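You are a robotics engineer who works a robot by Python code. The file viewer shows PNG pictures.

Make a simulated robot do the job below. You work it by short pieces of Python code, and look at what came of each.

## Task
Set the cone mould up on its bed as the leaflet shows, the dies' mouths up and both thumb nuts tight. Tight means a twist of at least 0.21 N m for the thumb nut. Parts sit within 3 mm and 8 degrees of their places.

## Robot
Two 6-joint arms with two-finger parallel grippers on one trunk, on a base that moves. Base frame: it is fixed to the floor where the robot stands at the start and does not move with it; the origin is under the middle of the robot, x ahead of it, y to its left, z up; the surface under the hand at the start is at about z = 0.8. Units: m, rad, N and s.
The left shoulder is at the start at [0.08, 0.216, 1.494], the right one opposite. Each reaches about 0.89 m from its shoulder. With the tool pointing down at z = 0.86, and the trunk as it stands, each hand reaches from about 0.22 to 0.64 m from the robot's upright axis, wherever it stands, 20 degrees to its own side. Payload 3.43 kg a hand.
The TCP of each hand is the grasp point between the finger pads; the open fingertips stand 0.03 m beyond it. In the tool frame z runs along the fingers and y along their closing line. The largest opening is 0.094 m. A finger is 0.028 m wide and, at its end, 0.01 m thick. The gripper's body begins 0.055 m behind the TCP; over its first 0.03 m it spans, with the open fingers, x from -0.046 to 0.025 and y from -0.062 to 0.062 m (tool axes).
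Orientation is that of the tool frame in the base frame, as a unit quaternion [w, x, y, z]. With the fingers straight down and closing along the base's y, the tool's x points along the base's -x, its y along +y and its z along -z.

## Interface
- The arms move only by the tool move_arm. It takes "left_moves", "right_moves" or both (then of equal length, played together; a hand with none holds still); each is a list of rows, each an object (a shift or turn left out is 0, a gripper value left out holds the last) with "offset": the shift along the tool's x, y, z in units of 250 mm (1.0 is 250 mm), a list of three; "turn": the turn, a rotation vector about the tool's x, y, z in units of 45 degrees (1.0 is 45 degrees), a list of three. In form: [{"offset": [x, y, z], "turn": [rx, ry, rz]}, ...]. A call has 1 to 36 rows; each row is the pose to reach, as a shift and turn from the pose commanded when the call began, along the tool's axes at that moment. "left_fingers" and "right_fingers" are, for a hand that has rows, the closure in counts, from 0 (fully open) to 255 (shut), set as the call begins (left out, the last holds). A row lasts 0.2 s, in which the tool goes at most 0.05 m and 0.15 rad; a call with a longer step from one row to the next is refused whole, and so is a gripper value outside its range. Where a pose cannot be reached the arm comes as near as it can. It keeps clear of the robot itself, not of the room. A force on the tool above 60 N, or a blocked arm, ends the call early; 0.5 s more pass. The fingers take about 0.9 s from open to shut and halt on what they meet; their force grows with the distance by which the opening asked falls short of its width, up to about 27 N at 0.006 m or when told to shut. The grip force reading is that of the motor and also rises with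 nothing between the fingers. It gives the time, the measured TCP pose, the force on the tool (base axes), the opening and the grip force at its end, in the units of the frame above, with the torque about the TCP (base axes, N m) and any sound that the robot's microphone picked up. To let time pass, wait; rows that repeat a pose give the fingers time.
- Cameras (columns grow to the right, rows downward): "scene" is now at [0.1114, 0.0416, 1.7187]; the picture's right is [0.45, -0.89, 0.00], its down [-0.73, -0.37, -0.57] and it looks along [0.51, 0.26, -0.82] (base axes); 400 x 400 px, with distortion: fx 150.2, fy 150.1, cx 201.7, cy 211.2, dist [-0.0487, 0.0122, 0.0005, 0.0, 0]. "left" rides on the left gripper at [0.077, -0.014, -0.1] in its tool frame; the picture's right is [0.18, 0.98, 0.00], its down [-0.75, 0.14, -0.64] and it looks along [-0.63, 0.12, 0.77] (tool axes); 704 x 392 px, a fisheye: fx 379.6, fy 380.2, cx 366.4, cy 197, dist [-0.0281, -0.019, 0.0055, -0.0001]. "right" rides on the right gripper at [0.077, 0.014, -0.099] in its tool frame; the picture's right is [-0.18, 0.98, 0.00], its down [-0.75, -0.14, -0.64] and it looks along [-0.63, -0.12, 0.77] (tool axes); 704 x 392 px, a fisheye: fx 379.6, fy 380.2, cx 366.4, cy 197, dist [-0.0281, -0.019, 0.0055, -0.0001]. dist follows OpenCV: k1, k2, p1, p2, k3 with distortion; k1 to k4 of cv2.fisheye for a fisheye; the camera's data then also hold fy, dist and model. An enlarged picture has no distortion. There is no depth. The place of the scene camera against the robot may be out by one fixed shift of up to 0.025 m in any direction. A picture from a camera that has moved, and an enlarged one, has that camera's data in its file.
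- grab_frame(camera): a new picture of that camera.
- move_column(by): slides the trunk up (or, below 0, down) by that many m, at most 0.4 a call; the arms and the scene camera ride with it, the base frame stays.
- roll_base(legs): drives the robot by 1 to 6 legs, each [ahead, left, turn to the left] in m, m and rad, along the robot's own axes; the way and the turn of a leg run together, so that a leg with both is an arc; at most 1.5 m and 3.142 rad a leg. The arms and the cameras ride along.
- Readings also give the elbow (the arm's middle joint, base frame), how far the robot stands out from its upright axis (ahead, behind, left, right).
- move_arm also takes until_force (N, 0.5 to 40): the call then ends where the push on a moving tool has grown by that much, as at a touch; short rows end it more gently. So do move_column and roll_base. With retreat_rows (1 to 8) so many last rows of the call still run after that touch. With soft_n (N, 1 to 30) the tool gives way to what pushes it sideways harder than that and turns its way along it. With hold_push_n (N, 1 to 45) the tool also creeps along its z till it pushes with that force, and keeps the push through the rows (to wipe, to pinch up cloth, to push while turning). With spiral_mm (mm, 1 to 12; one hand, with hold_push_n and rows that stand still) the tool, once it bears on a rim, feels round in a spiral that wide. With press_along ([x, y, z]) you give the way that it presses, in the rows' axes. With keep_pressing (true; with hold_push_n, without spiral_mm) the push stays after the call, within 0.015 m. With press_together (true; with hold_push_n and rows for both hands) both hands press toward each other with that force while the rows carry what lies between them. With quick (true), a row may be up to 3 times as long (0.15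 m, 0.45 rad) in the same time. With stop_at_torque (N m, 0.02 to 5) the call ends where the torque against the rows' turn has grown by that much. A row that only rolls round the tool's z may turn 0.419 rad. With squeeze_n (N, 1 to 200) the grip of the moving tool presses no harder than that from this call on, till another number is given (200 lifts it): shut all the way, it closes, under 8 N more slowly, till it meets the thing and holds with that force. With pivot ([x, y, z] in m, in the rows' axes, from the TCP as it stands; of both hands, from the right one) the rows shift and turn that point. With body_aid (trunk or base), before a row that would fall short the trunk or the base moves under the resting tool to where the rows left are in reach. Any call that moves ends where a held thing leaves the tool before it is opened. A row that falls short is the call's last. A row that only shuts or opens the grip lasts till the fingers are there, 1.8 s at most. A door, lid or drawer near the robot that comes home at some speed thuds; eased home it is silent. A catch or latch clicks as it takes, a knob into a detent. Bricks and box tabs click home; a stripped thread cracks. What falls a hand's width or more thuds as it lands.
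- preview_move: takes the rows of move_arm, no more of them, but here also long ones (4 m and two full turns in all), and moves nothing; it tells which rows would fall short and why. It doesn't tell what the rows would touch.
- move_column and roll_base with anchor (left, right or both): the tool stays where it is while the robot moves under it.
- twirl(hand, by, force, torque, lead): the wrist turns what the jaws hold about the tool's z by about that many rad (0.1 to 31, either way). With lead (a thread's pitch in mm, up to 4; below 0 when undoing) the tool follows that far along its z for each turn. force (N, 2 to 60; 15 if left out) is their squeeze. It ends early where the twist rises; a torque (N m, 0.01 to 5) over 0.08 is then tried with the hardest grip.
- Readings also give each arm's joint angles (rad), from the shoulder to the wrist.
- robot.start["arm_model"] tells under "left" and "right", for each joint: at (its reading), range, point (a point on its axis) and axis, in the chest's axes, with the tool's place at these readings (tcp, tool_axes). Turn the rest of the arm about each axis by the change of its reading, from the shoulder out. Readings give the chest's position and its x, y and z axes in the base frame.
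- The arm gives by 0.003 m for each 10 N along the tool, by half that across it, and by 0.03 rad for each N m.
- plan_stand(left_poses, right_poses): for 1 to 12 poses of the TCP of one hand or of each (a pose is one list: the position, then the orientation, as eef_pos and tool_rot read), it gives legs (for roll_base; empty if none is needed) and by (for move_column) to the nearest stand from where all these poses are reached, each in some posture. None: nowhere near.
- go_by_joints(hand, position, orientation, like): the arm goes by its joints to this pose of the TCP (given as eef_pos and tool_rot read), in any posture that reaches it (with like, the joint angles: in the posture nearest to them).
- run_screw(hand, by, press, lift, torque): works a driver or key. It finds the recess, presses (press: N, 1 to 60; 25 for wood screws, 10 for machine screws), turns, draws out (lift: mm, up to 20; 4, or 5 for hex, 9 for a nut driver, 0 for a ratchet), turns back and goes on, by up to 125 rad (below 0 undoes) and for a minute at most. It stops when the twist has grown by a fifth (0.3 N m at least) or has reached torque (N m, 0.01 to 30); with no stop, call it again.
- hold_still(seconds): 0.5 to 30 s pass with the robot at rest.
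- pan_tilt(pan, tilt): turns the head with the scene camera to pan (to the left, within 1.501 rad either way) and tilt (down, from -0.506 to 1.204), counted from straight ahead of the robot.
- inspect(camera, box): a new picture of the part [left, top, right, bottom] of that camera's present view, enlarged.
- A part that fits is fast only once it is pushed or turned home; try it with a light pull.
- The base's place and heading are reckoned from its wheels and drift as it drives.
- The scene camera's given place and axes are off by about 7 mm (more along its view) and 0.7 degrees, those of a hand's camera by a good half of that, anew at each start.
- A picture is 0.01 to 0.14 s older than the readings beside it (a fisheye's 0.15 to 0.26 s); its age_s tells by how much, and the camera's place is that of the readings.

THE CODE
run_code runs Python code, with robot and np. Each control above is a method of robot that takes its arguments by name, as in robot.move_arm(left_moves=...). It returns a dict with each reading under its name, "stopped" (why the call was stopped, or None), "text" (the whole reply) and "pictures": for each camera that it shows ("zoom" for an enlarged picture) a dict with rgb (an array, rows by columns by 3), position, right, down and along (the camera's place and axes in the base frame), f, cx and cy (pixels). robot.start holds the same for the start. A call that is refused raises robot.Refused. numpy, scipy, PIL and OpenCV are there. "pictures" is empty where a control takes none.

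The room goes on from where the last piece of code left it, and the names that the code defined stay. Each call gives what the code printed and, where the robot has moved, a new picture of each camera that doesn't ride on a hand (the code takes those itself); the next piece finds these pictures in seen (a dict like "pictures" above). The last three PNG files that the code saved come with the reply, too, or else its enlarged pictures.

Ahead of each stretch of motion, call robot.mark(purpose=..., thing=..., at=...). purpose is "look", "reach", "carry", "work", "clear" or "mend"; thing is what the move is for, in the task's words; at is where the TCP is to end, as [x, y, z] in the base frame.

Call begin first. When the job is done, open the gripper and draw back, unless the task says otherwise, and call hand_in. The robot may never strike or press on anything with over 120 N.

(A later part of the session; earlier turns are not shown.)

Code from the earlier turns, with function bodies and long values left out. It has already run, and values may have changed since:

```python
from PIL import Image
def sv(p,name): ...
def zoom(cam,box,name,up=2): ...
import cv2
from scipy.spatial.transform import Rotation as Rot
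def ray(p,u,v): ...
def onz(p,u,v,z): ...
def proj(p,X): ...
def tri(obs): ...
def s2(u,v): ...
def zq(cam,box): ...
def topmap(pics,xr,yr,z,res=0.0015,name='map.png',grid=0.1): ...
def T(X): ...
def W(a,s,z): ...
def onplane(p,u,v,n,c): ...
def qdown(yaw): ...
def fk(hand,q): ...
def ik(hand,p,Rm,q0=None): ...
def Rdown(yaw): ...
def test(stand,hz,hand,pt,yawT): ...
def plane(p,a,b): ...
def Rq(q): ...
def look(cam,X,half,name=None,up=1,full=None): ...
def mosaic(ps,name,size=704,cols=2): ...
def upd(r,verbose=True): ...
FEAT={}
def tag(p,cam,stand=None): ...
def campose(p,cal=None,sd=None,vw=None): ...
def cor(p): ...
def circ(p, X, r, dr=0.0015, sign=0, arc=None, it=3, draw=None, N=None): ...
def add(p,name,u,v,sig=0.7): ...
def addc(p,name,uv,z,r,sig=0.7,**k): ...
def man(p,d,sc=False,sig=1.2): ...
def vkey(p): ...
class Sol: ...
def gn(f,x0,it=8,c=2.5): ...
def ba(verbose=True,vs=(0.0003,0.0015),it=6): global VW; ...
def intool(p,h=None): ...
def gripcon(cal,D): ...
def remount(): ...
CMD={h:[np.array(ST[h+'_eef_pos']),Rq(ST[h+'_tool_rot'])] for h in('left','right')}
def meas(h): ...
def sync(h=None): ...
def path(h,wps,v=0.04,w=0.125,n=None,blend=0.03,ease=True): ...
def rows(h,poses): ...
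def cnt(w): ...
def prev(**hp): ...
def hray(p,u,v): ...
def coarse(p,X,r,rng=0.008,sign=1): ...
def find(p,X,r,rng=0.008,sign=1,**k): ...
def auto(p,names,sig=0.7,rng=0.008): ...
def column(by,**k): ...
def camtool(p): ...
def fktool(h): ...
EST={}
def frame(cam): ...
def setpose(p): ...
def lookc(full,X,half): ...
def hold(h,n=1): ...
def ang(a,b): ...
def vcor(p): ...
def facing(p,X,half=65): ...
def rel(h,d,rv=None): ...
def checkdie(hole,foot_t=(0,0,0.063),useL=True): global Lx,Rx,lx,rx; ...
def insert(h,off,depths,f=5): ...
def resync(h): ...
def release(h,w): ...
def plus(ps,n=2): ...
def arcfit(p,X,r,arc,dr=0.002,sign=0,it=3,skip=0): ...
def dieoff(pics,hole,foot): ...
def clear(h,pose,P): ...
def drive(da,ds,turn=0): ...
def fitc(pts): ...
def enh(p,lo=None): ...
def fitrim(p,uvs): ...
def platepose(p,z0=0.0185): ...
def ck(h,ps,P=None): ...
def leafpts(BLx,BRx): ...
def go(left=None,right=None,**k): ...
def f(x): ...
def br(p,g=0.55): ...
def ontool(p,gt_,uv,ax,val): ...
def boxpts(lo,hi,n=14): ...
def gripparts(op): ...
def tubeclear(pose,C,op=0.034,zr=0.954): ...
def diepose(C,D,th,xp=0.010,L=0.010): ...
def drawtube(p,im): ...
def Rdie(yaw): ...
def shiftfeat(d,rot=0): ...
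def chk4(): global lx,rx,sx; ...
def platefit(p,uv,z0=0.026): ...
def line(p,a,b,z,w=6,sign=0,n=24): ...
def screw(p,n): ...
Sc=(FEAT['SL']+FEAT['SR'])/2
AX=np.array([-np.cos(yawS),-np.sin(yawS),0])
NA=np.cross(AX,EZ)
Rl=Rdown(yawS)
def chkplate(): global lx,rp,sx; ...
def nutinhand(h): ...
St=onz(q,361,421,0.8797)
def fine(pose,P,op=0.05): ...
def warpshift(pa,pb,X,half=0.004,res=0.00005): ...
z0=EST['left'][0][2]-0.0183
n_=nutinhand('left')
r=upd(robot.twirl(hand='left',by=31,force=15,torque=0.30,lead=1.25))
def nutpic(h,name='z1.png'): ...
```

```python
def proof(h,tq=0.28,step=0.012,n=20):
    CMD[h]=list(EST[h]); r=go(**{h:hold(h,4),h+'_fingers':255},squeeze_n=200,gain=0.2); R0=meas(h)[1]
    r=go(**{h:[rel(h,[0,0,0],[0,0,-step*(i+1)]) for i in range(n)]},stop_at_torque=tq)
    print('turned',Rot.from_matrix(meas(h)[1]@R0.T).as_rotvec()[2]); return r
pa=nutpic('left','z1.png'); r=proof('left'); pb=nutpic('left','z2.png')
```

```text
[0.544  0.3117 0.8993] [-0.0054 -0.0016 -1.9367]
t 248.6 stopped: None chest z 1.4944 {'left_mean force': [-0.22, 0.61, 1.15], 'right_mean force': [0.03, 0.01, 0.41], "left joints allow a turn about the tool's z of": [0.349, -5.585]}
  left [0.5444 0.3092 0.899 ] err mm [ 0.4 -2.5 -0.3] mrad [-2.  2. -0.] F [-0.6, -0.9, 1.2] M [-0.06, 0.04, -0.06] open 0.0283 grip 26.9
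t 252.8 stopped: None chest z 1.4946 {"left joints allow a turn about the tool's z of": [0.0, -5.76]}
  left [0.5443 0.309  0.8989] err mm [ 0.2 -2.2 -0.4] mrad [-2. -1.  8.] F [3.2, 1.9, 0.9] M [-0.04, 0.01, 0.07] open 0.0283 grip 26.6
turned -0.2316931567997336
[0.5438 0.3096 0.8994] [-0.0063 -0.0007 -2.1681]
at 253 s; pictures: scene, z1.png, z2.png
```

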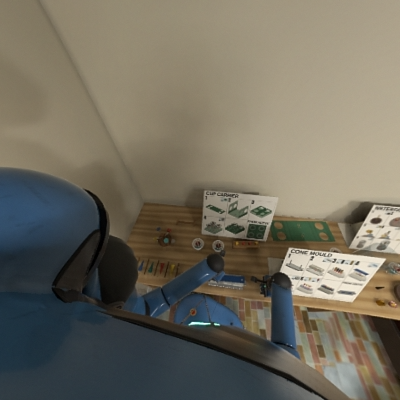

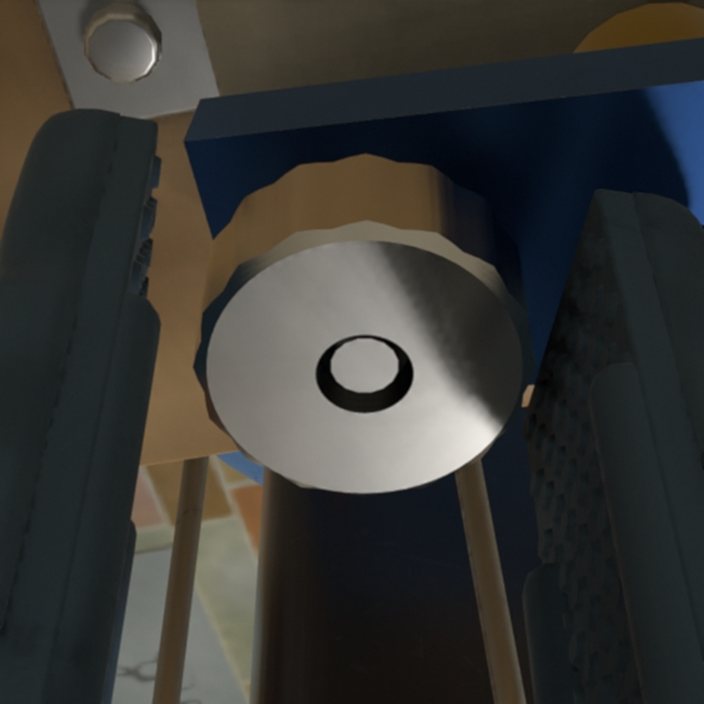

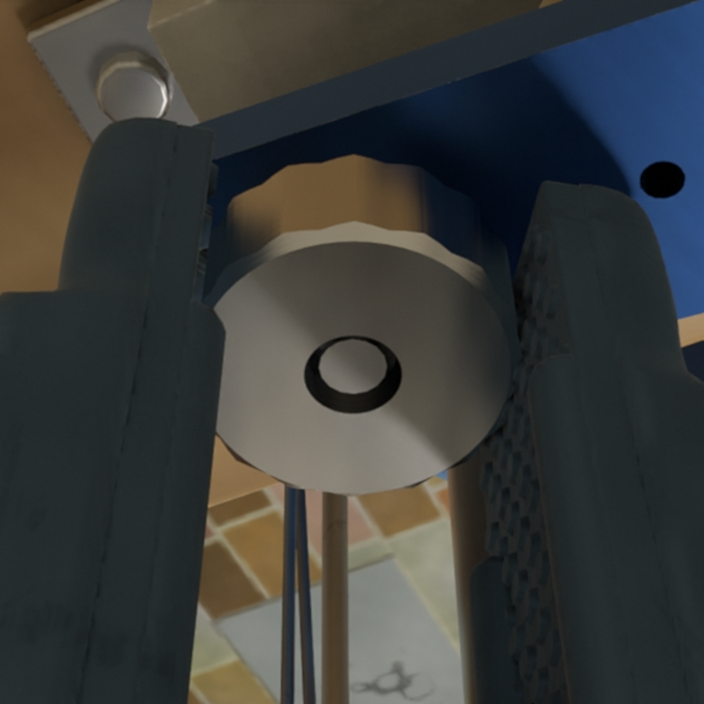

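```python
import inspect as _i
pl=frame('left'); pr=frame('right')
print(EST['left'],EST['right'])
Image.fromarray(np.vstack([pl['rgb'],pr['rgb']])).save('z1.png')
ps=frame('scene'); sv(lookc(ps,Sc,70),'z2.png')
```

```text
(array([0.5438, 0.3096, 0.8994]), array([[ 0.8954, -0.4453, -0.0043],
       [-0.4453, -0.8954, -0.0029],
       [-0.0025,  0.0045, -1.    ]])) (array([0.5605, 0.0299, 0.8312]), array([[-0.1353,  0.9908, -0.0005],
       [ 0.9908,  0.1353, -0.0015],
       [-0.0015, -0.0007, -1.    ]]))
at 253 s; pictures: z1.png, z2.png
```

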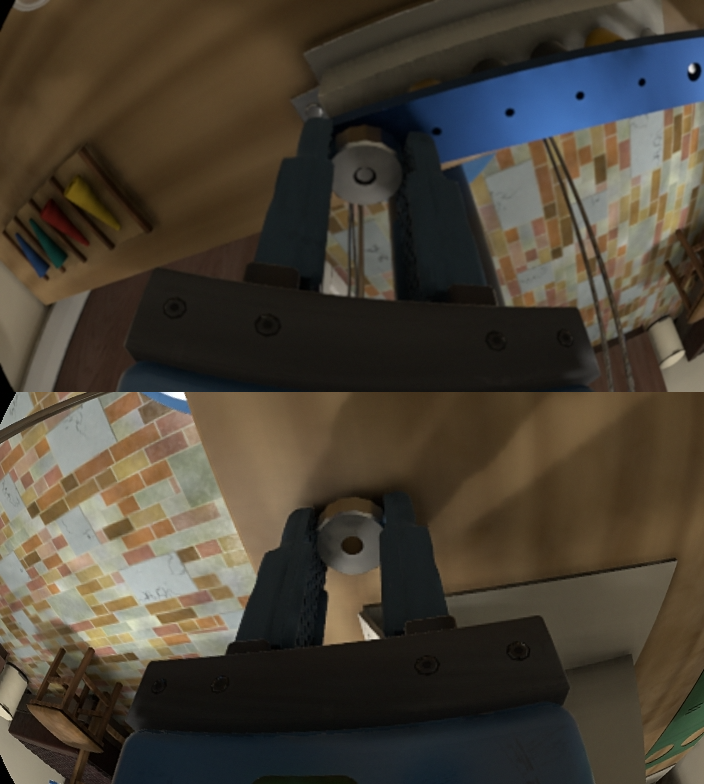

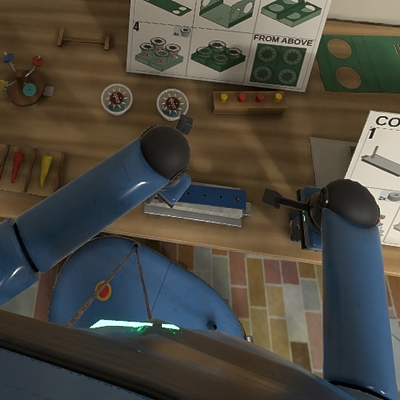

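```python
robot.mark(purpose='work',thing='left thumb nut',at=[0.544,0.3096,0.899])
CMD['left']=list(EST['left'])
release('left',0.038)
ps=[rel('left',[0,0,0],[0,0,np.pi/2*k/4]) for k in (1,2,3,4)]
r=go(left=plus(ps,1))
p=nutpic('left')
print(r["left joints allow a turn about the tool's z of"] if "left joints allow a turn about the tool's z of" in r else None)
nutinhand('left')
```

```text
t 253.9 stopped: None chest z 1.4941 {'left_mean force': [0.7, 0.69, 0.49], 'right_mean force': [0.15, 0.04, 0.48], "left joints allow a turn about the tool's z of": [0.0, -5.76]}
  left [0.5427 0.3096 0.8982] err mm [-1.1 -0.  -1.2] mrad [ -0.   1. -11.] F [-0.2, -0.6, 0.6] M [0.0, -0.04, 0.01] open 0.0381 grip 0.1
t 255.1 stopped: None chest z 1.4941 {"left joints allow a turn about the tool's z of": [1.571, -4.189]}
  left [0.543  0.3095 0.8981] err mm [-0.8 -0.1 -1.3] mrad [-4. -2. -8.] F [-0.7, 0.1, 0.3] M [-0.01, 0.02, -0.01] open 0.0381 grip 0.0
[0.5432 0.3088 0.8985] [-0.0061 -0.0079 -0.6055]
[1.571, -4.189]
left nut in hand [-0.2763 -0.2477 18.2508] 0.0012670415468073355
at 255 s; pictures: scene, z1.png
```

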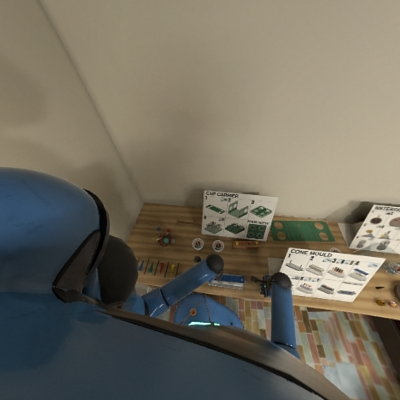

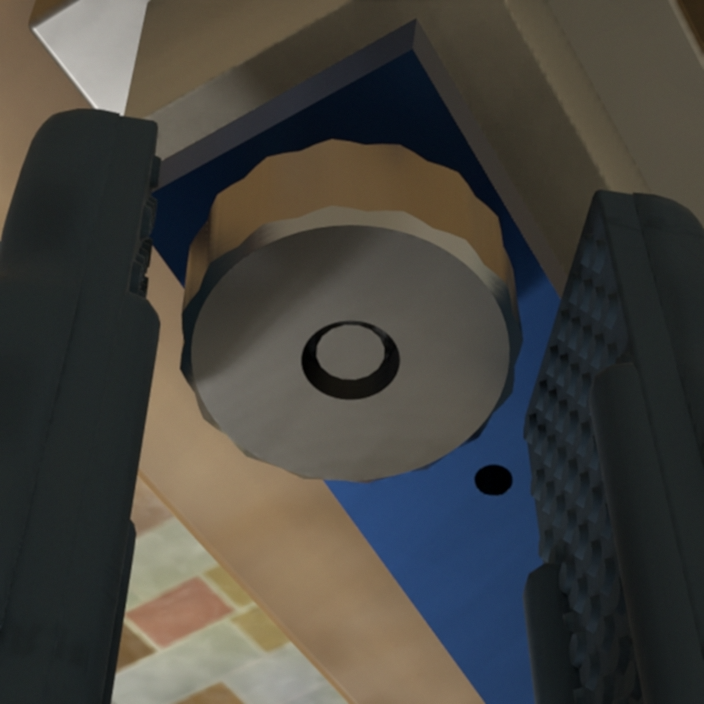

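```python
PB=p
r=proof('left',tq=0.28,step=0.03,n=36)
print(r['text'])
```

```text
t 256.7 stopped: None chest z 1.4941 {'left_mean force': [-0.64, 1.38, 0.0], 'right_mean force': [-0.01, -0.1, 0.31], "left joints allow a turn about the tool's z of": [1.571, -4.189]}
  left [0.5427 0.3097 0.8978] err mm [-0.5  0.9 -0.7] mrad [0. 3. 2.] F [-0.6, 2.3, -0.3] M [0.03, 0.03, 0.04] open 0.0283 grip 27.3
t 264.2 stopped: None chest z 1.4941 {"left joints allow a turn about the tool's z of": [0.524, -5.411]}
  left [0.5434 0.3094 0.8989] err mm [0.3 0.4 0.5] mrad [8. 1. 5.] F [-3.4, -0.6, 0.1] M [0.04, -0.02, 0.1] open 0.0273 grip 26.6
turned -1.0768017920104742
t: 264.2
left_eef_pos: [0.5434, 0.3094, 0.8989]
left_tool_rot: [0.0, 1.0, 0.013, -0.003]
left_contact_force: [-3.4, -0.6, 0.1]
left_torque: [0.04, -0.02, 0.1]
left_opening: 0.0273
left_grip_force: 26.6
left_joint angles: [-0.515, -0.335, 0.0, 1.906, 0.005, -1.574, -2.393]
left_elbow: [0.3067, 0.5189, 1.1411]
right_eef_pos: [0.5601, 0.0293, 0.8313]
right_tool_rot: [0.0, 0.657, 0.754, 0.0]
right_contact_force: [-0.5, 0.3, -0.7]
right_torque: [-0.01, 0.01, 0.01]
right_opening: 0.027
right_grip_force: 27.0
right_joint angles: [-0.161, -0.175, 0.0, 1.56, -0.002, -1.386, 1.389]
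right_elbow: [0.2546, 0.0432, 1.1322]
left joints allow a turn about the tool's z of: [0.524, -5.411]
trunk travel left (down, up): [-0.827, 0.013]
robot x, y, heading: [0.2484, 0.2701, -0.205]
stands out: [0.409, 0.403, 0.326, 0.348]
chest position: [0.2475, 0.269, 1.4941]
chest axes: [[0.9788, -0.2049, 0.0002], [0.2049, 0.9788, 0.0001], [-0.0002, -0.0001, 1.0]]
head pan, tilt: [0.473, 0.962]
at 264 s; pictures: scene
```

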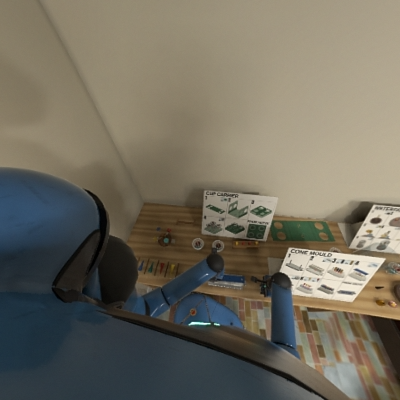

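```python
p=nutpic('left'); nutinhand('left'); mosaic([PB,p],'z1.png')
F_=frame('right'); 
try:
    print(proj(cor(F_),np.array([0.543,0.3094,0.866])))
except Exception as e: print(e)
```

```text
[0.5437 0.3099 0.8984] [-0.0055  0.0023 -1.6801]
left nut in hand [-1.3583  0.2533 18.0706] 0.0014370224343976216
[[444.5116 624.2072]]
at 264 s; pictures: z1.png
```

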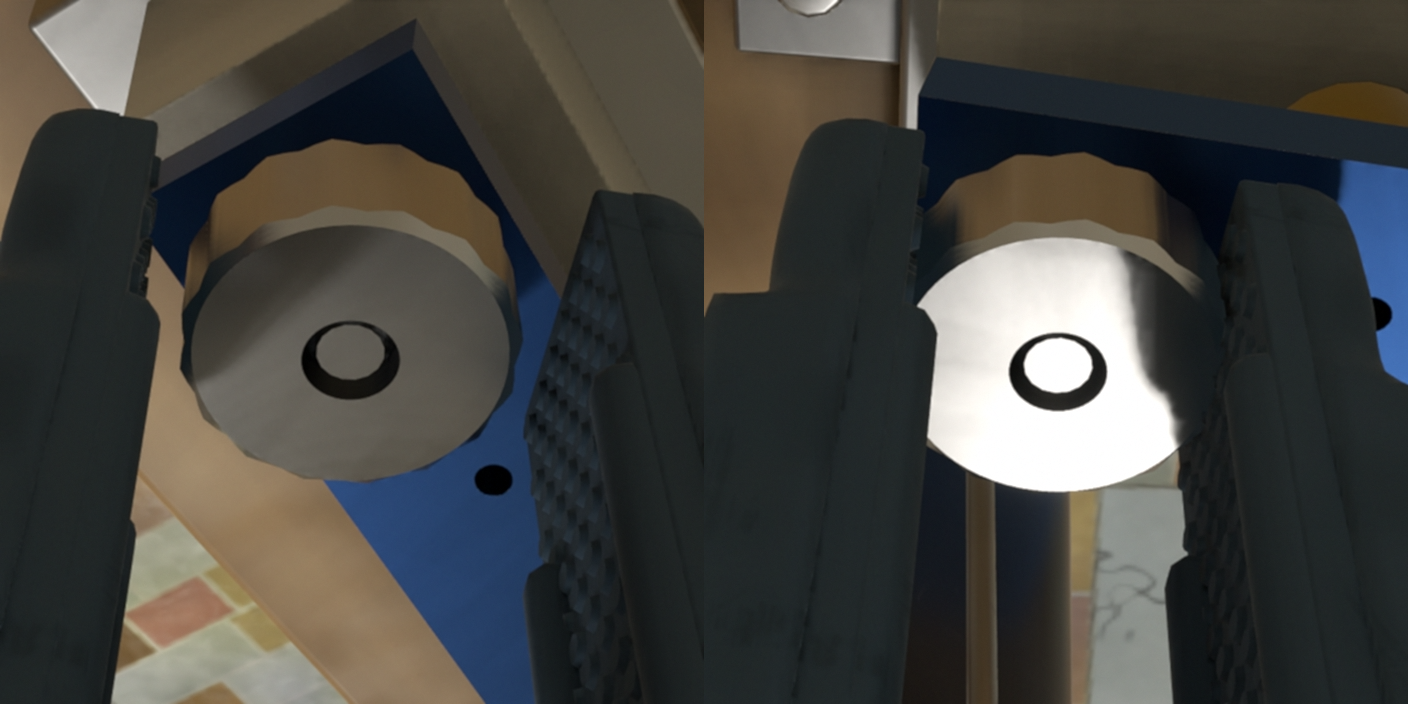

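```python
r=robot.twirl(hand='left',by=8,force=27,torque=0.28,lead=1.25); upd(r,False); print(r['text'])
p2=nutpic('left'); nutinhand('left'); mosaic([p,p2],'z1.png')
```

```text
t: 282.1
left_eef_pos: [0.5424, 0.309, 0.9025]
left_tool_rot: [-0.001, 0.593, 0.805, -0.002]
left_contact_force: [-0.6, -0.9, 0.2]
left_mean force: [-0.31, -0.11, 0.36]
left_torque: [-0.01, 0.04, 0.01]
left_opening: 0.063
left_grip_force: 0.0
left_joint angles: [-0.52, -0.337, 0.0, 1.916, 0.003, -1.583, -0.545]
left_elbow: [0.3091, 0.518, 1.1419]
right_eef_pos: [0.5604, 0.0295, 0.8313]
right_tool_rot: [0.0, 0.657, 0.754, 0.0]
right_contact_force: [0.6, 0.3, 0.7]
right_mean force: [-0.17, -0.19, 0.29]
right_torque: [0.03, -0.01, 0.01]
right_opening: 0.027
right_grip_force: 27.2
right_joint angles: [-0.161, -0.175, 0.0, 1.56, -0.002, -1.386, 1.389]
right_elbow: [0.253, 0.0419, 1.1357]
trunk travel left (down, up): [-0.826, 0.014]
robot x, y, heading: [0.2485, 0.2702, -0.205]
stands out: [0.409, 0.403, 0.326, 0.348]
chest position: [0.2479, 0.2692, 1.4941]
chest axes: [[0.9788, -0.2048, -0.0001], [0.2048, 0.9788, 0.0], [0.0001, 0.0, 1.0]]
head pan, tilt: [0.473, 0.962]
fingers rolled: 2.129
strokes: 3
stopped: the twist at the wrist rose to the torque asked for
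[0.5428 0.3098 0.9015] [0.0002 0.0045 0.1644]
left nut in hand [-0.5367  0.068  20.9517] 0.0003881835429035696
at 282 s; pictures: scene, z1.png
```

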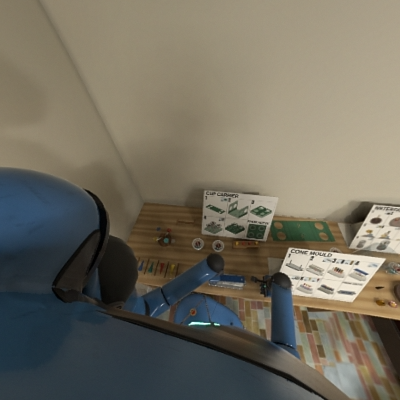

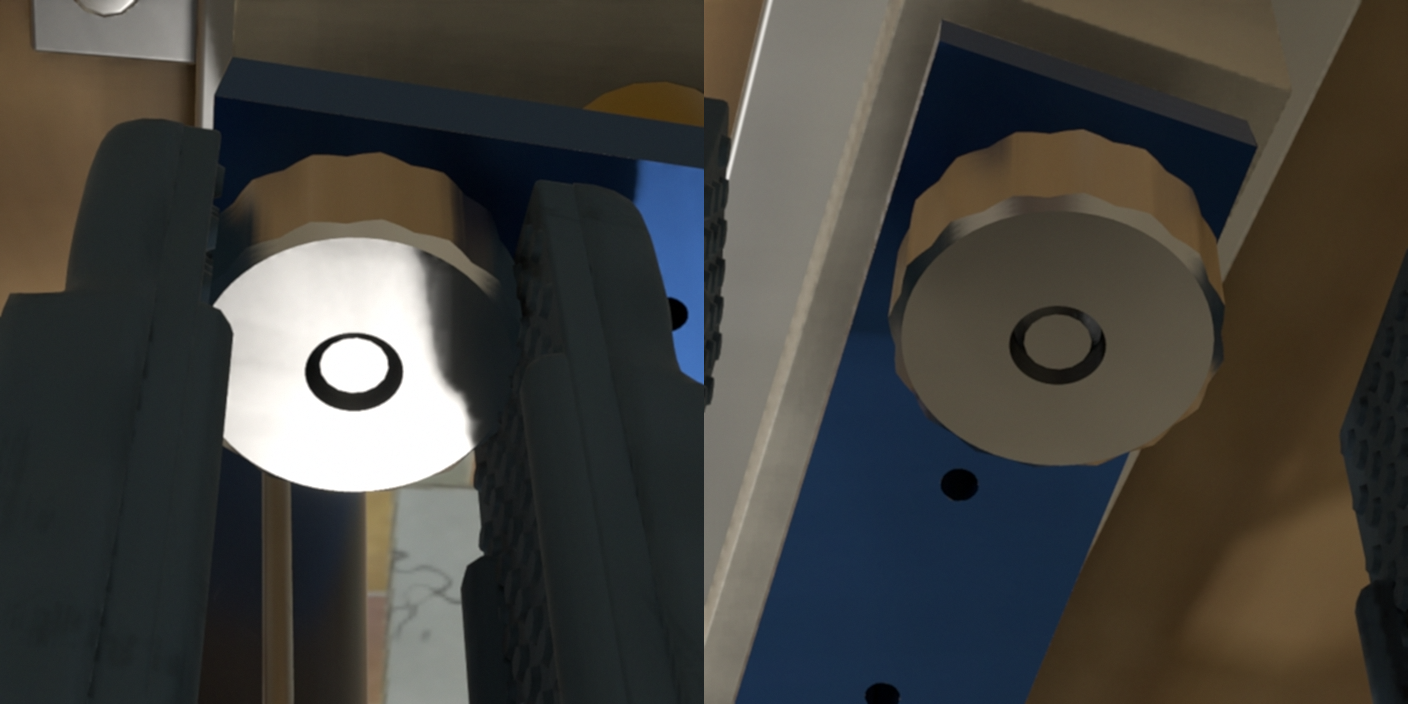

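```python
CMD['left']=list(EST['left'])
r=go(left=plus([rel('left',[0.0001,-0.0003,-0.003])],4),left_fingers=255,squeeze_n=200,gain=0.2); R0=meas('left')[1]
pa=nutpic('left')
r=go(left=[rel('left',[0,0,0],[0,0,-0.012*(i+1)]) for i in range(25)],stop_at_torque=0.28)
print('turned',Rot.from_matrix(meas('left')[1]@R0.T).as_rotvec()[2]); print(r['text'])
pb=nutpic('left'); mosaic([pa,pb],'z1.png')
```

```text
t 283.2 stopped: None chest z 1.4941 {'left_mean force': [-0.26, -0.2, 0.34], 'right_mean force': [0.11, 0.09, 0.47], "left joints allow a turn about the tool's z of": [2.443, -3.491]}
  left [0.5438 0.3083 0.8993] err mm [ 0.9 -1.2  0.8] mrad [ 1. -0.  1.] F [-0.4, 0.3, 0.7] M [0.03, 0.03, 0.03] open 0.0272 grip 26.8
[0.5435 0.3088 0.8984] [0.0015 0.0052 0.1647]
t 284.2 stopped: stopped in row 3 (left hand): the torque grew by the amount asked; the commanded pose is now the measured one chest z 1.4941 {"left joints allow a turn about the tool's z of": [2.443, -3.491], 'stopped in row 3 (left hand)': 'the torque grew by the amount asked; the commanded pose is now the measured one'}
  left [0.5438 0.3084 0.8993] err mm [ 0.7 -0.8  0.6] mrad [ -1.   1. 296.] F [-0.4, -0.3, 1.4] M [-0.02, 0.0, 0.06] open 0.0272 grip 27.4
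turned -0.00440172290892562
t: 284.2
left_eef_pos: [0.5438, 0.3084, 0.8993]
left_tool_rot: [-0.002, 0.595, 0.804, -0.002]
left_contact_force: [-0.4, -0.3, 1.4]
left_torque: [-0.02, 0.0, 0.06]
left_opening: 0.0272
left_grip_force: 27.4
left_joint angles: [-0.522, -0.333, 0.0, 1.908, 0.003, -1.578, -0.543]
left_elbow: [0.3083, 0.5216, 1.1386]
right_eef_pos: [0.5604, 0.0295, 0.8313]
right_tool_rot: [0.0, 0.657, 0.754, 0.0]
right_contact_force: [-0.3, 0.6, 0.1]
right_torque: [0.01, -0.03, -0.01]
right_opening: 0.027
right_grip_force: 26.7
right_joint angles: [-0.161, -0.175, 0.0, 1.56, -0.002, -1.384, 1.389]
right_elbow: [0.253, 0.0419, 1.1357]
left joints allow a turn about the tool's z of: [2.443, -3.491]
trunk travel left (down, up): [-0.826, 0.014]
robot x, y, heading: [0.2485, 0.2702, -0.205]
stands out: [0.409, 0.403, 0.326, 0.348]
chest position: [0.2478, 0.2693, 1.4941]
chest axes: [[0.9788, -0.2048, 0.0], [0.2048, 0.9788, -0.0001], [0.0, 0.0001, 1.0]]
head pan, tilt: [0.473, 0.962]
stopped in row 3 (left hand): the torque grew by the amount asked; the commanded pose is now the measured one
[0.5437 0.3088 0.8986] [0.0004 0.005  0.1632]
at 284 s; pictures: scene, z1.png
```

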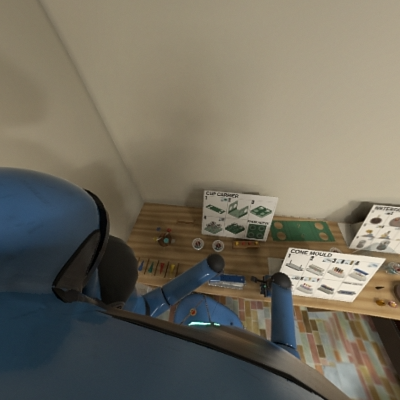

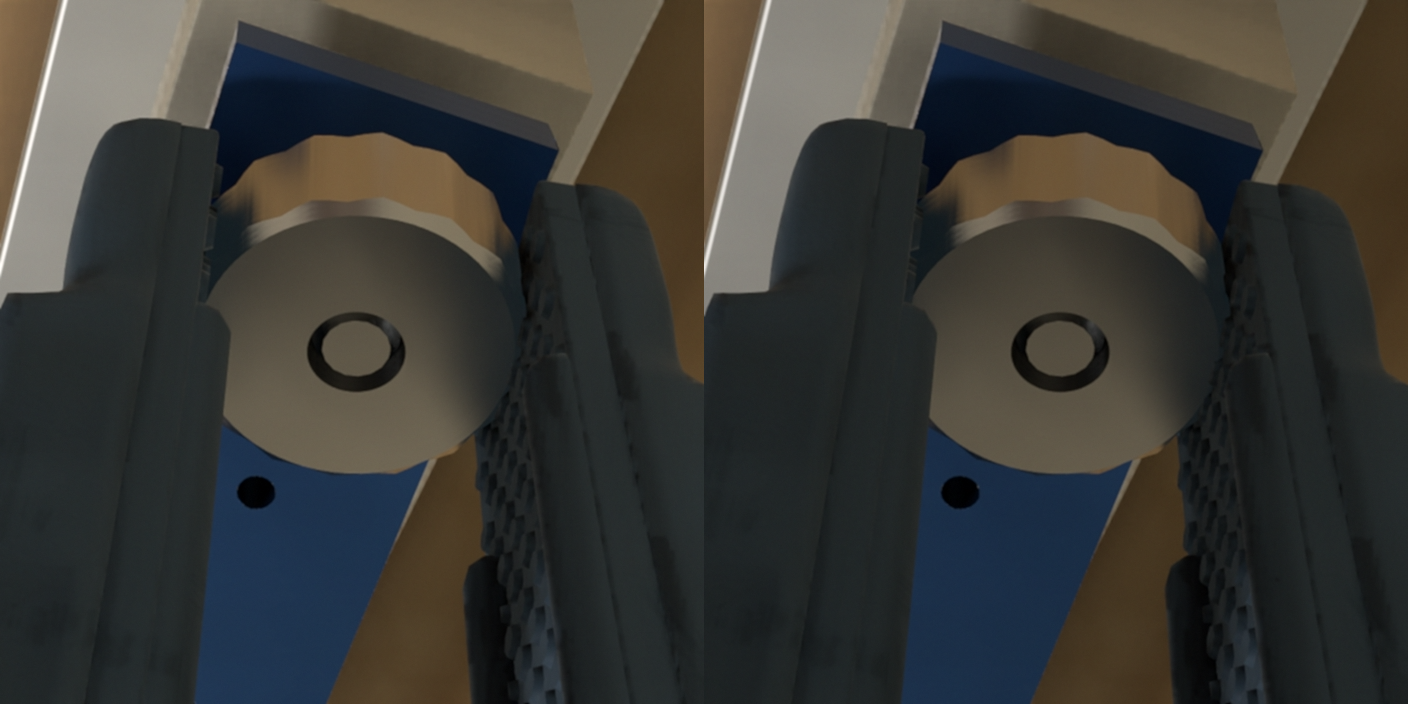

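```python
resync('left')
p0=CMD['left'][0]
for P in ([0.62,0.52,1.0],[0.65,0.52,1.02],[0.66,0.55,1.03],[0.60,0.50,1.0]):
    ps=path('left',[(p0+[0,0,0.05],None),(p0+[0.04,0.04,0.1],None),(P,Rl)])
    print(P,T(P),len(ps),ck('left',ps)[:300])
print(nutinhand('right')); print(SR,St,Sc,AX,NA)
print({k:v for k,v in FEAT.items()})
```

```text
[0.62, 0.52, 1.0] [0.6973 0.4105 1.    ] 10 every row is in reach
[0.65, 0.52, 1.02] [0.7269 0.4056 1.02  ] 10 every row is in reach
[0.66, 0.55, 1.03] [0.7417 0.4335 1.03  ] 11 every row is in reach
[0.6, 0.5, 1.0] [0.6743 0.3941 1.    ] 9 every row is in reach
right nut in hand [ 0.854  -0.3085 16.5813] 0.0009839910234152142
[ 0.0009 -0.0003  0.0166]
Traceback (most recent call last):
  File "code116", line 6, in <module>
    print(nutinhand('right')); print(SR,St,Sc,AX,NA)
                                     ^^
NameError: name 'SR' is not defined
at 284 s; pictures: scene, 574_zoom.png
```

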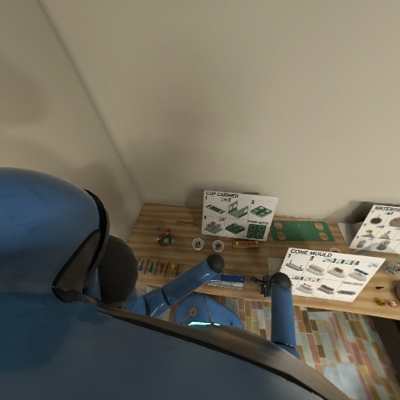

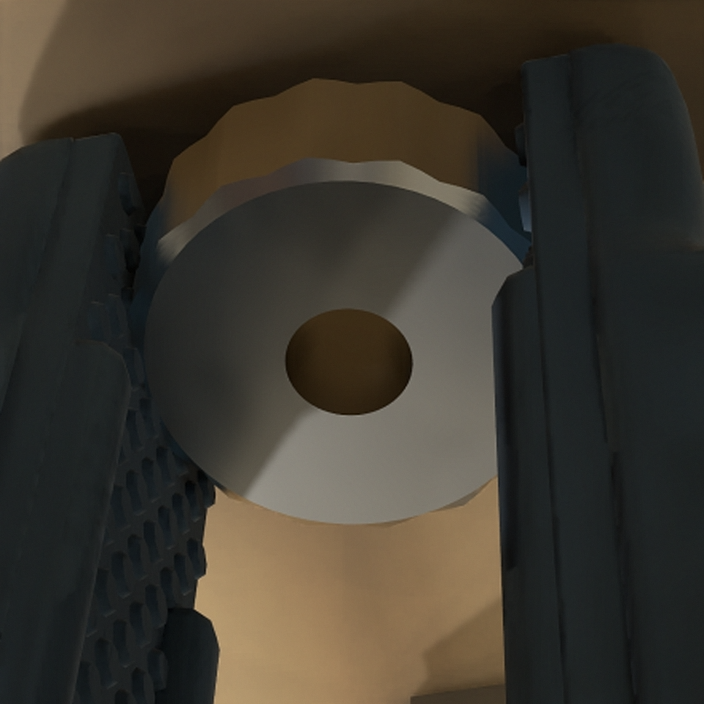

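```python
robot.mark(purpose='clear',thing='left thumb nut',at=[0.62,0.52,1.0])
release('left',0.05)
p0=CMD['left'][0]
ps=path('left',[(p0+[0,0,0.05],None),(p0+[0.04,0.04,0.1],None),([0.62,0.52,1.0],Rl)],blend=0.02)
r=go(left=plus(ps,1),left_fingers=0)
print(St,Sc,AX,NA); print(FEAT)
ps_=frame('scene'); z=lookc(ps_,Sc-[0,0,0.015],22); sv(z,'z1.png'); sv(lookc(ps_,Sc,70),'z2.png')
```

```text
t 285.1 stopped: None chest z 1.4941 {'left_mean force': [0.01, 0.04, 0.32], 'right_mean force': [0.18, -0.22, 0.21], "left joints allow a turn about the tool's z of": [2.443, -3.491]}
  left [0.5438 0.3083 0.899 ] err mm [ 0.1 -0.5  0.4] mrad [-1.  1. -2.] F [-0.7, -0.2, -0.3] M [-0.01, 0.0, -0.01] open 0.0501 grip 0.0
t 287.5 stopped: None chest z 1.4941 {"left joints allow a turn about the tool's z of": [1.222, -4.538]}
  left [0.6204 0.5203 1.0025] err mm [0.4 0.3 2.5] mrad [-2.  1.  4.] F [-0.2, -0.2, 0.2] M [0.02, -0.01, 0.01] open 0.094 grip 0.0
[0.543  0.3094 0.8797] [0.5522 0.2344 0.8797] [-0.1353  0.9908  0.    ] [ 0.9908  0.1353 -0.    ]
{'B0': array([0.9256, 0.6879, 0.8303]), 'B1': array([0.9274, 0.6571, 0.8303]), 'B2': array([0.9291, 0.627 , 0.8303]), 'B3': array([0.9308, 0.597 , 0.8304]), 'B4': array([0.9325, 0.5671, 0.8304]), 'B5': array([0.9343, 0.5361, 0.8303]), 'P0': array([0.8396, 0.6423, 0.8185]), 'P1': array([0.8447, 0.6117, 0.8186]), 'P2': array([0.8498, 0.5821, 0.8184]), 'P3': array([0.8549, 0.5525, 0.8185]), 'P4': array([0.86  , 0.5229, 0.8184]), 'P5': array([0.8653, 0.4923, 0.8183]), 'K2': array([0.7289, 0.034 , 0.8457]), 'K1': array([0.5846, 0.0874, 0.8458]), 'G1': array([0.6667, 0.1604, 0.8458]), 'N0': array([0.7705, 0.2095, 0.8505]), 'N1': array([0.7807, 0.1706, 0.8505]), 'N2': array([0.7909, 0.132 , 0.8505]), 'N3': array([0.8016, 0.0936, 0.8504]), 'SL':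 array([0.5419, 0.3096, 0.8797]), 'SR': array([0.5625, 0.1592, 0.8797]), 'cFL': array([0.5731, 0.3327, 0.8092]), 'cFR': array([0.5991, 0.1456, 0.8092]), 'cNL': array([0.5052, 0.3234, 0.8091]), 'cNR': array([0.5309, 0.1363, 0.8094]), 'cup': array([0.7941, 0.4402, 0.8042]), 'scL': array([0.5374, 0.3406, 0.805 ]), 'scR': array([0.5664, 0.1284, 0.805 ]), 'g0': array([ 0.0251, -0.0387, -0.0635]), 'g1': array([ 0.0251, -0.0212, -0.0635]), 'g2': array([ 0.0251,  0.0212, -0.0635]), 'g3': array([ 0.0251,  0.0387, -0.0635]), 't0': array([ 0.0138, -0.0475,  0.0303]), 't1': array([-0.0137, -0.0475,  0.0303]), 't2': array([0.0139, 0.0474, 0.0303]), 't3': array([-0.0139,  0.0474,  0.0302]), 'H5': array([0.5627, 0.1601, 0.9182]), 'D0': array([0.5467, 0.2791, 0.8423]), 'D1': array([0.5506, 0.2494, 0.8423]), 'D2': array([0.5546, 0.2197, 0.8423]), 'D3': array([0.5586, 0.19  , 0.8422])}
at 288 s; pictures: scene, z1.png, z2.png
```

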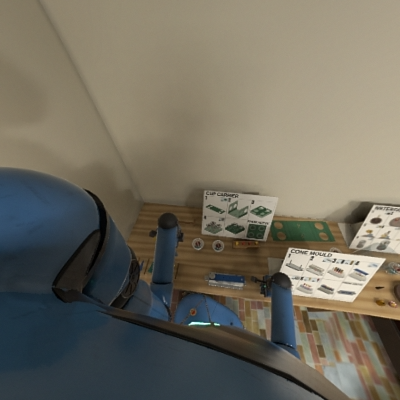

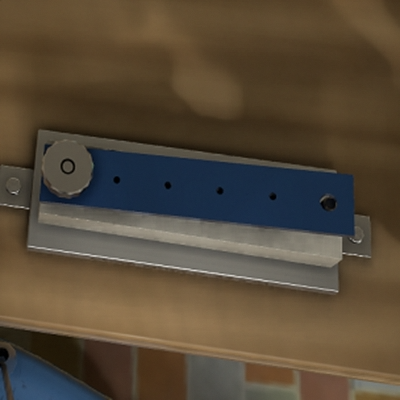

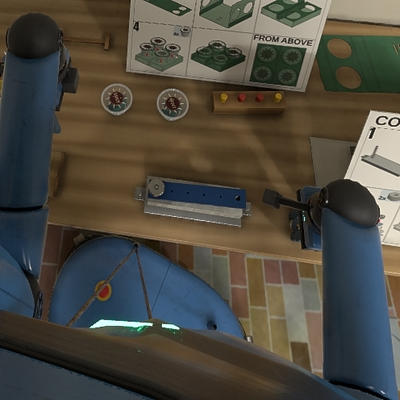

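```python
ps_=frame('scene'); z=lookc(ps_,Sc-[0,0,0.015],20)
k=3; im=np.array(Image.fromarray(z['rgb']).resize((400*k,400*k),Image.LANCZOS)); im=np.clip((im/255.)**0.7*255,0,255).astype(np.uint8)
q=cor(z)
def dot(X,c):
    u,v=proj(q,np.array(X,float))[0]; cv2.circle(im,(int((u+.5)*k),int((v+.5)*k)),3,c,-1)
P0=Sc.copy(); P0[2]=0.864
for d in (0.076,0.045,0.015,-0.015,-0.045,-0.076): dot(P0+AX*d,(255,0,0))
for n_ in ('SL','SR','cFL','cFR','cNL','cNR','scL','scR'): dot(FEAT[n_],(0,255,0))
Image.fromarray(im).save('z1.png')
pl=frame('left'); sv(pl,'z2.png'); print(proj(cor(pl),Sc))
```

```text
[[227.0871 303.2009]]
at 288 s; pictures: z1.png, z2.png
```

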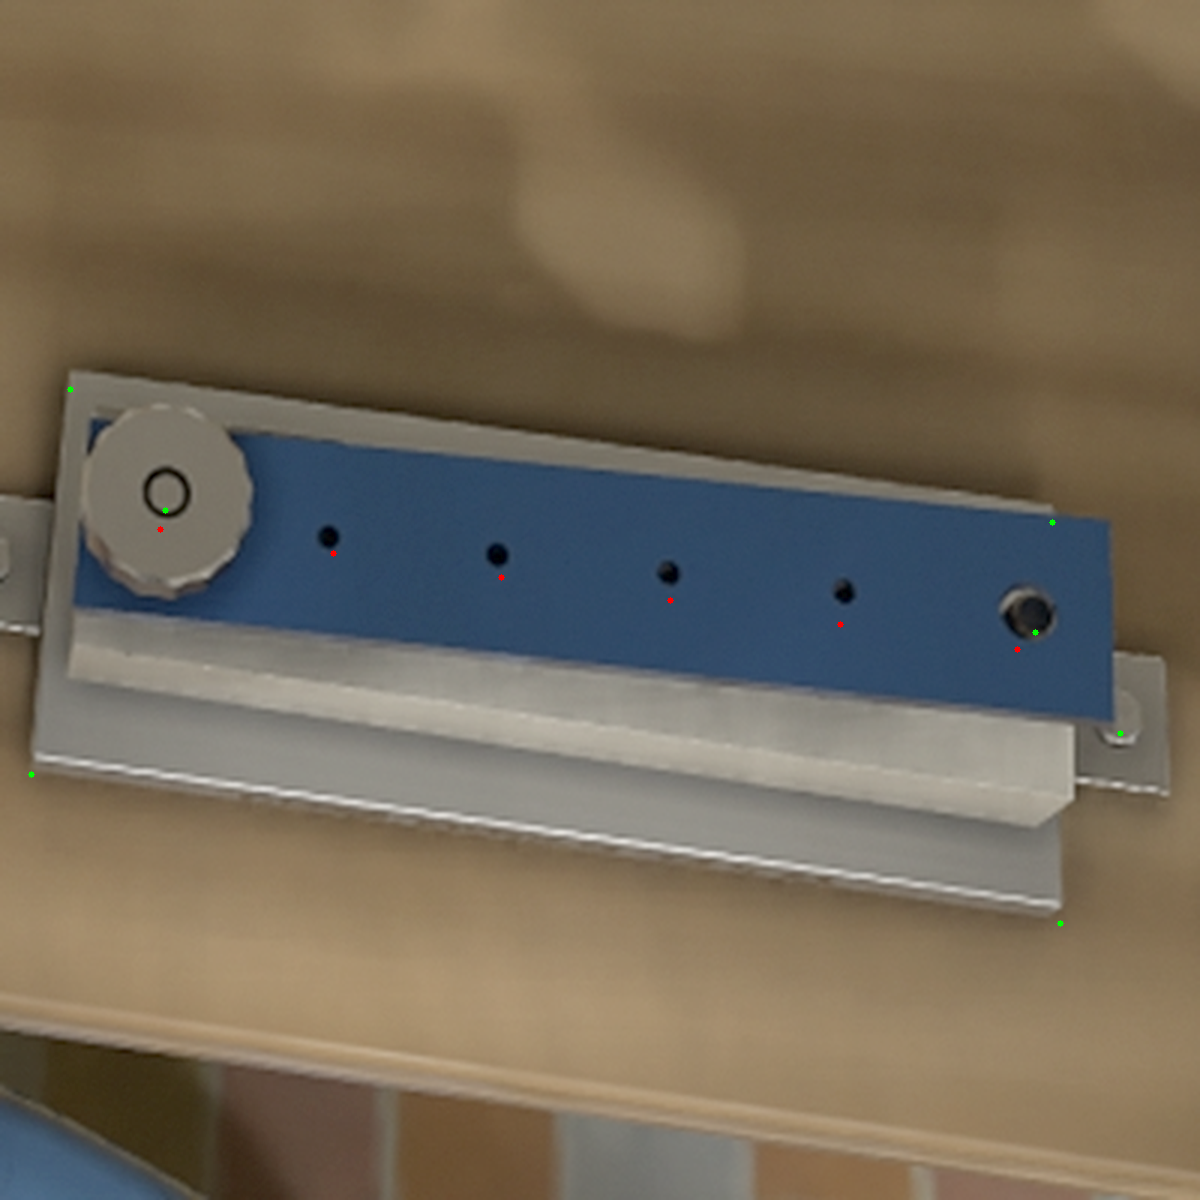

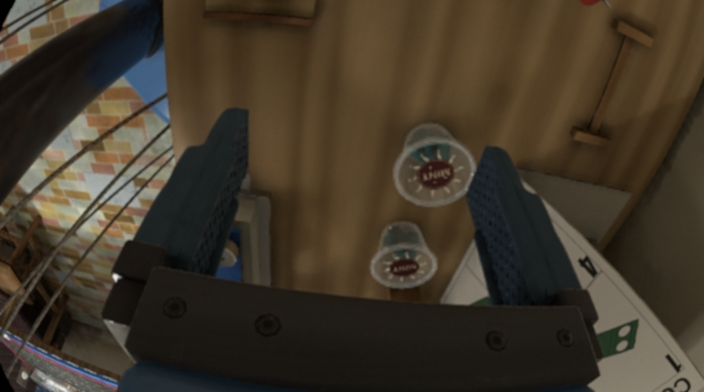

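```python
def Rz(a,R=None): return Rot.from_rotvec([0,0,a]).as_matrix()@(Rl if R is None else R)
NL=np.array([0.5432,0.3090,0.8990])
robot.mark(purpose='mend',thing='left thumb nut',at=NL.tolist())
resync('left')
ps=path('left',[(NL+[0.02,0.03,0.085],Rz(-0.9)),(NL+[0,0,0.05],Rz(-1.0)),(NL,None)],blend=0.025)
r=go(left=plus(ps,2),left_fingers=cnt(0.055))
p=nutpic('left'); x=nutinhand('left')
```

```text
t 290.4 stopped: None chest z 1.4947 {'left_mean force': [-0.02, 1.55, 10.7], 'right_mean force': [-0.11, 0.14, 0.18], "left joints allow a turn about the tool's z of": [1.222, -4.712]}
  left [0.5408 0.3072 0.9015] err mm [-2.4 -1.8  2.5] mrad [-12.  -9.  -4.] F [-0.7, 1.5, 10.8] M [-0.35, -0.12, -0.01] open 0.0549 grip 0.1
[0.5406 0.3073 0.9011] [-0.0055 -0.0137 -1.0035]
left nut in hand [ 2.8587 -0.3283 20.4827] 0.0018910901569513076
at 290 s; pictures: scene, z1.png
```

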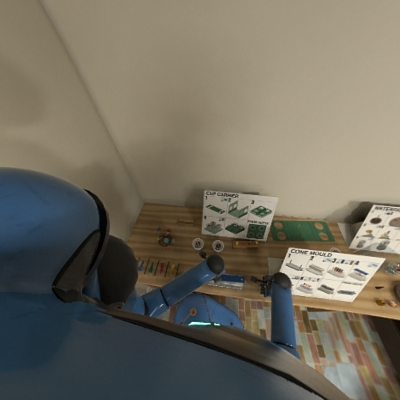

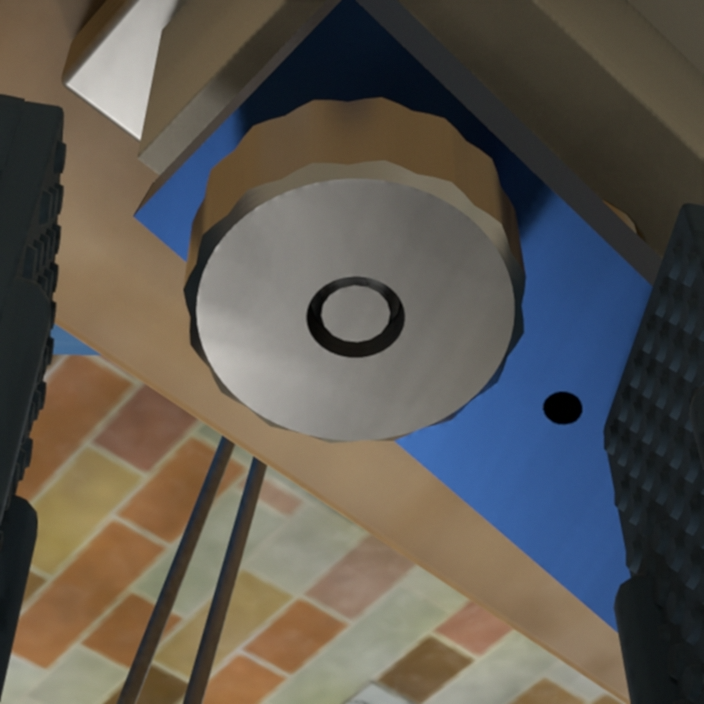

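```python
print(CMD['left'][0])
r=go(left=plus([rel('left',[0,0,0.003])],2),left_fingers=cnt(0.040))
p=nutpic('left'); x=nutinhand('left'); t,R=EST['left']; print(t+R@x)
```

```text
[0.5425 0.3085 0.8998]
t 291.3 stopped: None chest z 1.495 {'left_mean force': [-1.18, -0.58, 4.43], 'right_mean force': [-0.24, 0.05, 0.31], "left joints allow a turn about the tool's z of": [1.222, -4.712]}
  left [0.5423 0.3068 0.9014] err mm [-0.2 -1.7 -1.4] mrad [ 4. -4. -5.] F [-0.2, -1.5, 3.9] M [-0.19, 0.02, 0.02] open 0.04 grip 0.6
[0.5417 0.3075 0.9007] [ 0.0029 -0.0041 -1.0052]
left nut in hand [ 2.6037 -0.4103 20.9486] 0.0003043869211149554
[0.5435 0.3095 0.8797]
at 291 s; pictures: scene, z1.png
```

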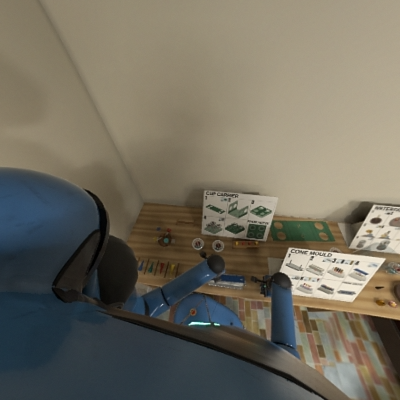

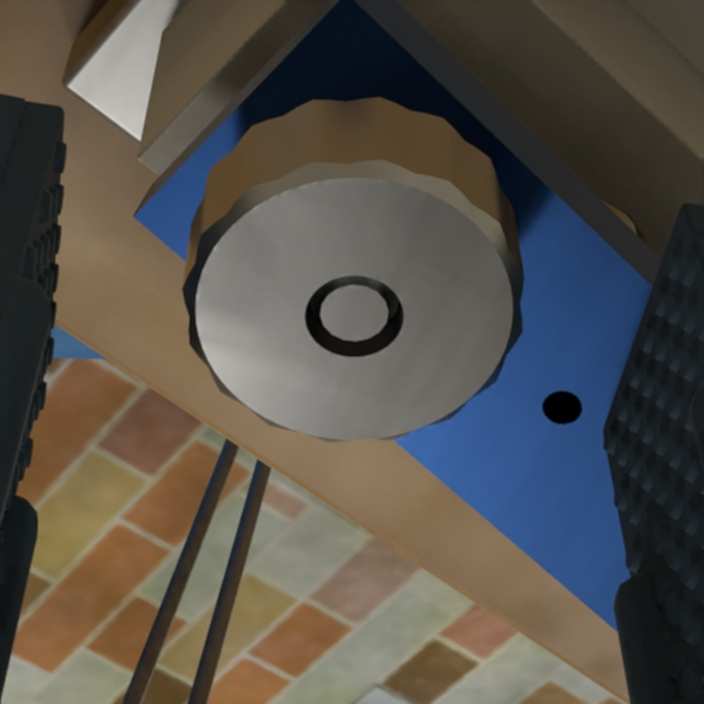

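```python
r=robot.hold_still(seconds=0.5); upd(r); print(r['left_mean force'])
p=nutpic('left'); x=nutinhand('left'); t,R=EST['left']; print(t+R@x, CMD['left'][0])
```

```text
t 291.8 stopped: None
  left [0.5405, 0.3073, 0.8992] T [0.5838 0.2139 0.8992] F [0.2, 0.2, 0.8] M [-0.07, 0.01, -0.06] open 0.0399 grip 0.0
  right [0.5603, 0.0295, 0.8313] T [ 0.5575 -0.0634  0.8313] F [-0.4, -0.1, -0.1] M [-0.02, -0.01, -0.01] open 0.027 grip 27.1
[-0.35, -0.51, 1.9]
[0.5411 0.3083 0.9001] [ 0.0015 -0.0046 -1.0057]
left nut in hand [ 2.0077 -0.6594 19.9467] 0.0013685995894027227
[0.5423 0.3101 0.8801] [0.5424 0.308  0.9023]
at 292 s; pictures: scene, z1.png
```

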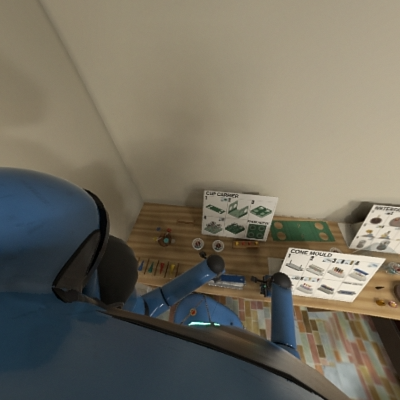

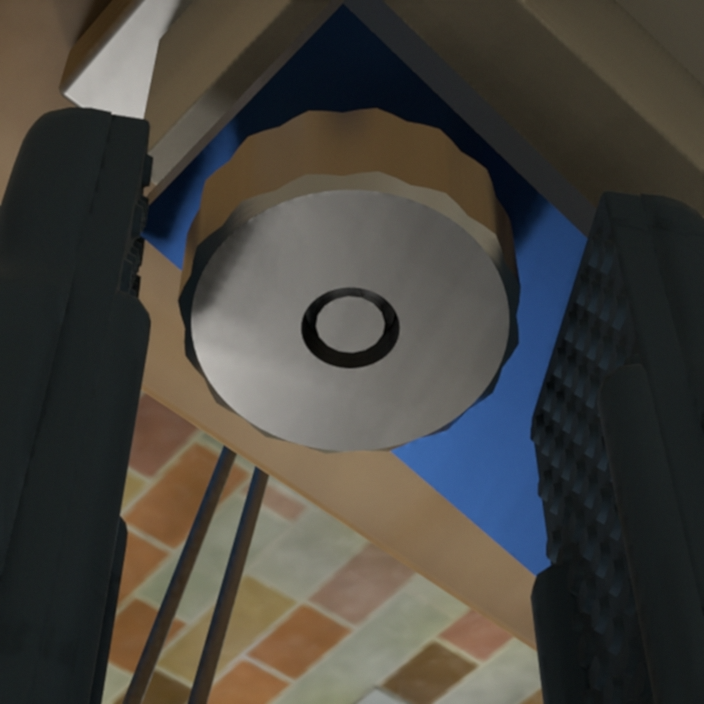

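```python
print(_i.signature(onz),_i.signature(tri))
def loc(X,O): d=np.array(X)-O; return np.round(np.array([d@AX,d@NA,d[2]])*1e3,2)
def nuttop(p_,X):
    for i in range(3):
        w,X,rr,res=circ(p_,X,0.0044,dr=0.0006); c=cor(p_)['position']; X=c+(X-c)*0.004365/rr
    return X
for name,p_,nu,pts in (('PB',PB,(350,360),{'D0':((493,480),-31),'cF':((415,50),14)}),('p2',p2,(353,345),{'D0':((255,484),-31),'D1':((178,695),-61),'cN':((240,43),14),'cF':((553,148),14)}),('pb',pb,(356,352),{'D0':((256,492),-31)})):
    q=cor(p_); O=nuttop(p_,onz(q,nu,0.8803)); print(name,O)
    for k_,(uv,d) in pts.items():
        print('  ',k_,[loc(onz(q,uv,O[2]-h),O) for h in (0.010,0.013,0.016,0.019)])
        if k_=='D0':
            w,X,rr,res=circ(p_,onz(q,uv,O[2]-0.016),0.00195,dr=0.0006); print('   r at -16',rr,res)
```

```text
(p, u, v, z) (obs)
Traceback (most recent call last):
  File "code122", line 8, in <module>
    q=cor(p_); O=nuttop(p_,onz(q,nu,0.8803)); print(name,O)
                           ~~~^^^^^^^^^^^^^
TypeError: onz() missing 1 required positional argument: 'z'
at 292 s; pictures: none, as the robot has not moved
```

```python
for name,p_,nu,pts in (('PB',PB,(350,360),{'D0':((493,480),-31),'cF':((415,50),14)}),('p2',p2,(353,345),{'D0':((255,484),-31),'D1':((178,695),-61),'cN':((240,43),14),'cF':((553,148),14)}),('pb',pb,(356,352),{'D0':((256,492),-31)})):
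    q=cor(p_); O=nuttop(p_,onz(q,*nu,0.8803)); print(name,O)
    for k_,(uv,d) in pts.items():
        print('  ',k_,[loc(onz(q,*uv,O[2]-h),O).tolist() for h in (0.010,0.013,0.016,0.019)])
        if k_=='D0':
            w,X,rr,res=circ(p_,onz(q,*uv,O[2]-0.016),0.00195,dr=0.0006); print('   r at -16',rr,res)
```

```text
PB [0.5428 0.3082 0.8797]
   D0 [[-27.0, 3.74, -10.0], [-29.52, 2.98, -13.0], [-32.05, 2.21, -16.0], [-34.58, 1.44, -19.0]]
   r at -16 0.002114339080098205 0.06036987680864132
   cF [[20.3, 15.53, -10.0], [18.92, 15.04, -13.0], [17.53, 14.56, -16.0], [16.15, 14.08, -19.0]]
p2 [0.543  0.309  0.8802]
   D0 [[-27.2, -1.55, -10.0], [-29.73, -0.94, -13.0], [-32.25, -0.34, -16.0], [-34.78, 0.27, -19.0]]
   r at -16 0.0021772953163305847 0.08267160431594937
   D1 [[-61.87, -0.54, -10.0], [-65.21, 0.09, -13.0], [-68.55, 0.71, -16.0], [-71.89, 1.34, -19.0]]
   cN [[19.97, -17.23, -10.0], [18.55, -17.0, -13.0], [17.13, -16.76, -16.0], [15.72, -16.53, -19.0]]
   cF [[19.61, 12.03, -10.0], [18.19, 12.95, -13.0], [16.76, 13.88, -16.0], [15.34, 14.8, -19.0]]
pb [0.5437 0.3089 0.8795]
   D0 [[-27.22, -1.57, -10.0], [-29.77, -0.96, -13.0], [-32.32, -0.35, -16.0], [-34.87, 0.26, -19.0]]
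   r at -16 0.0021801347174893113 0.09165182113911449
at 292 s; pictures: none, as the robot has not moved
```

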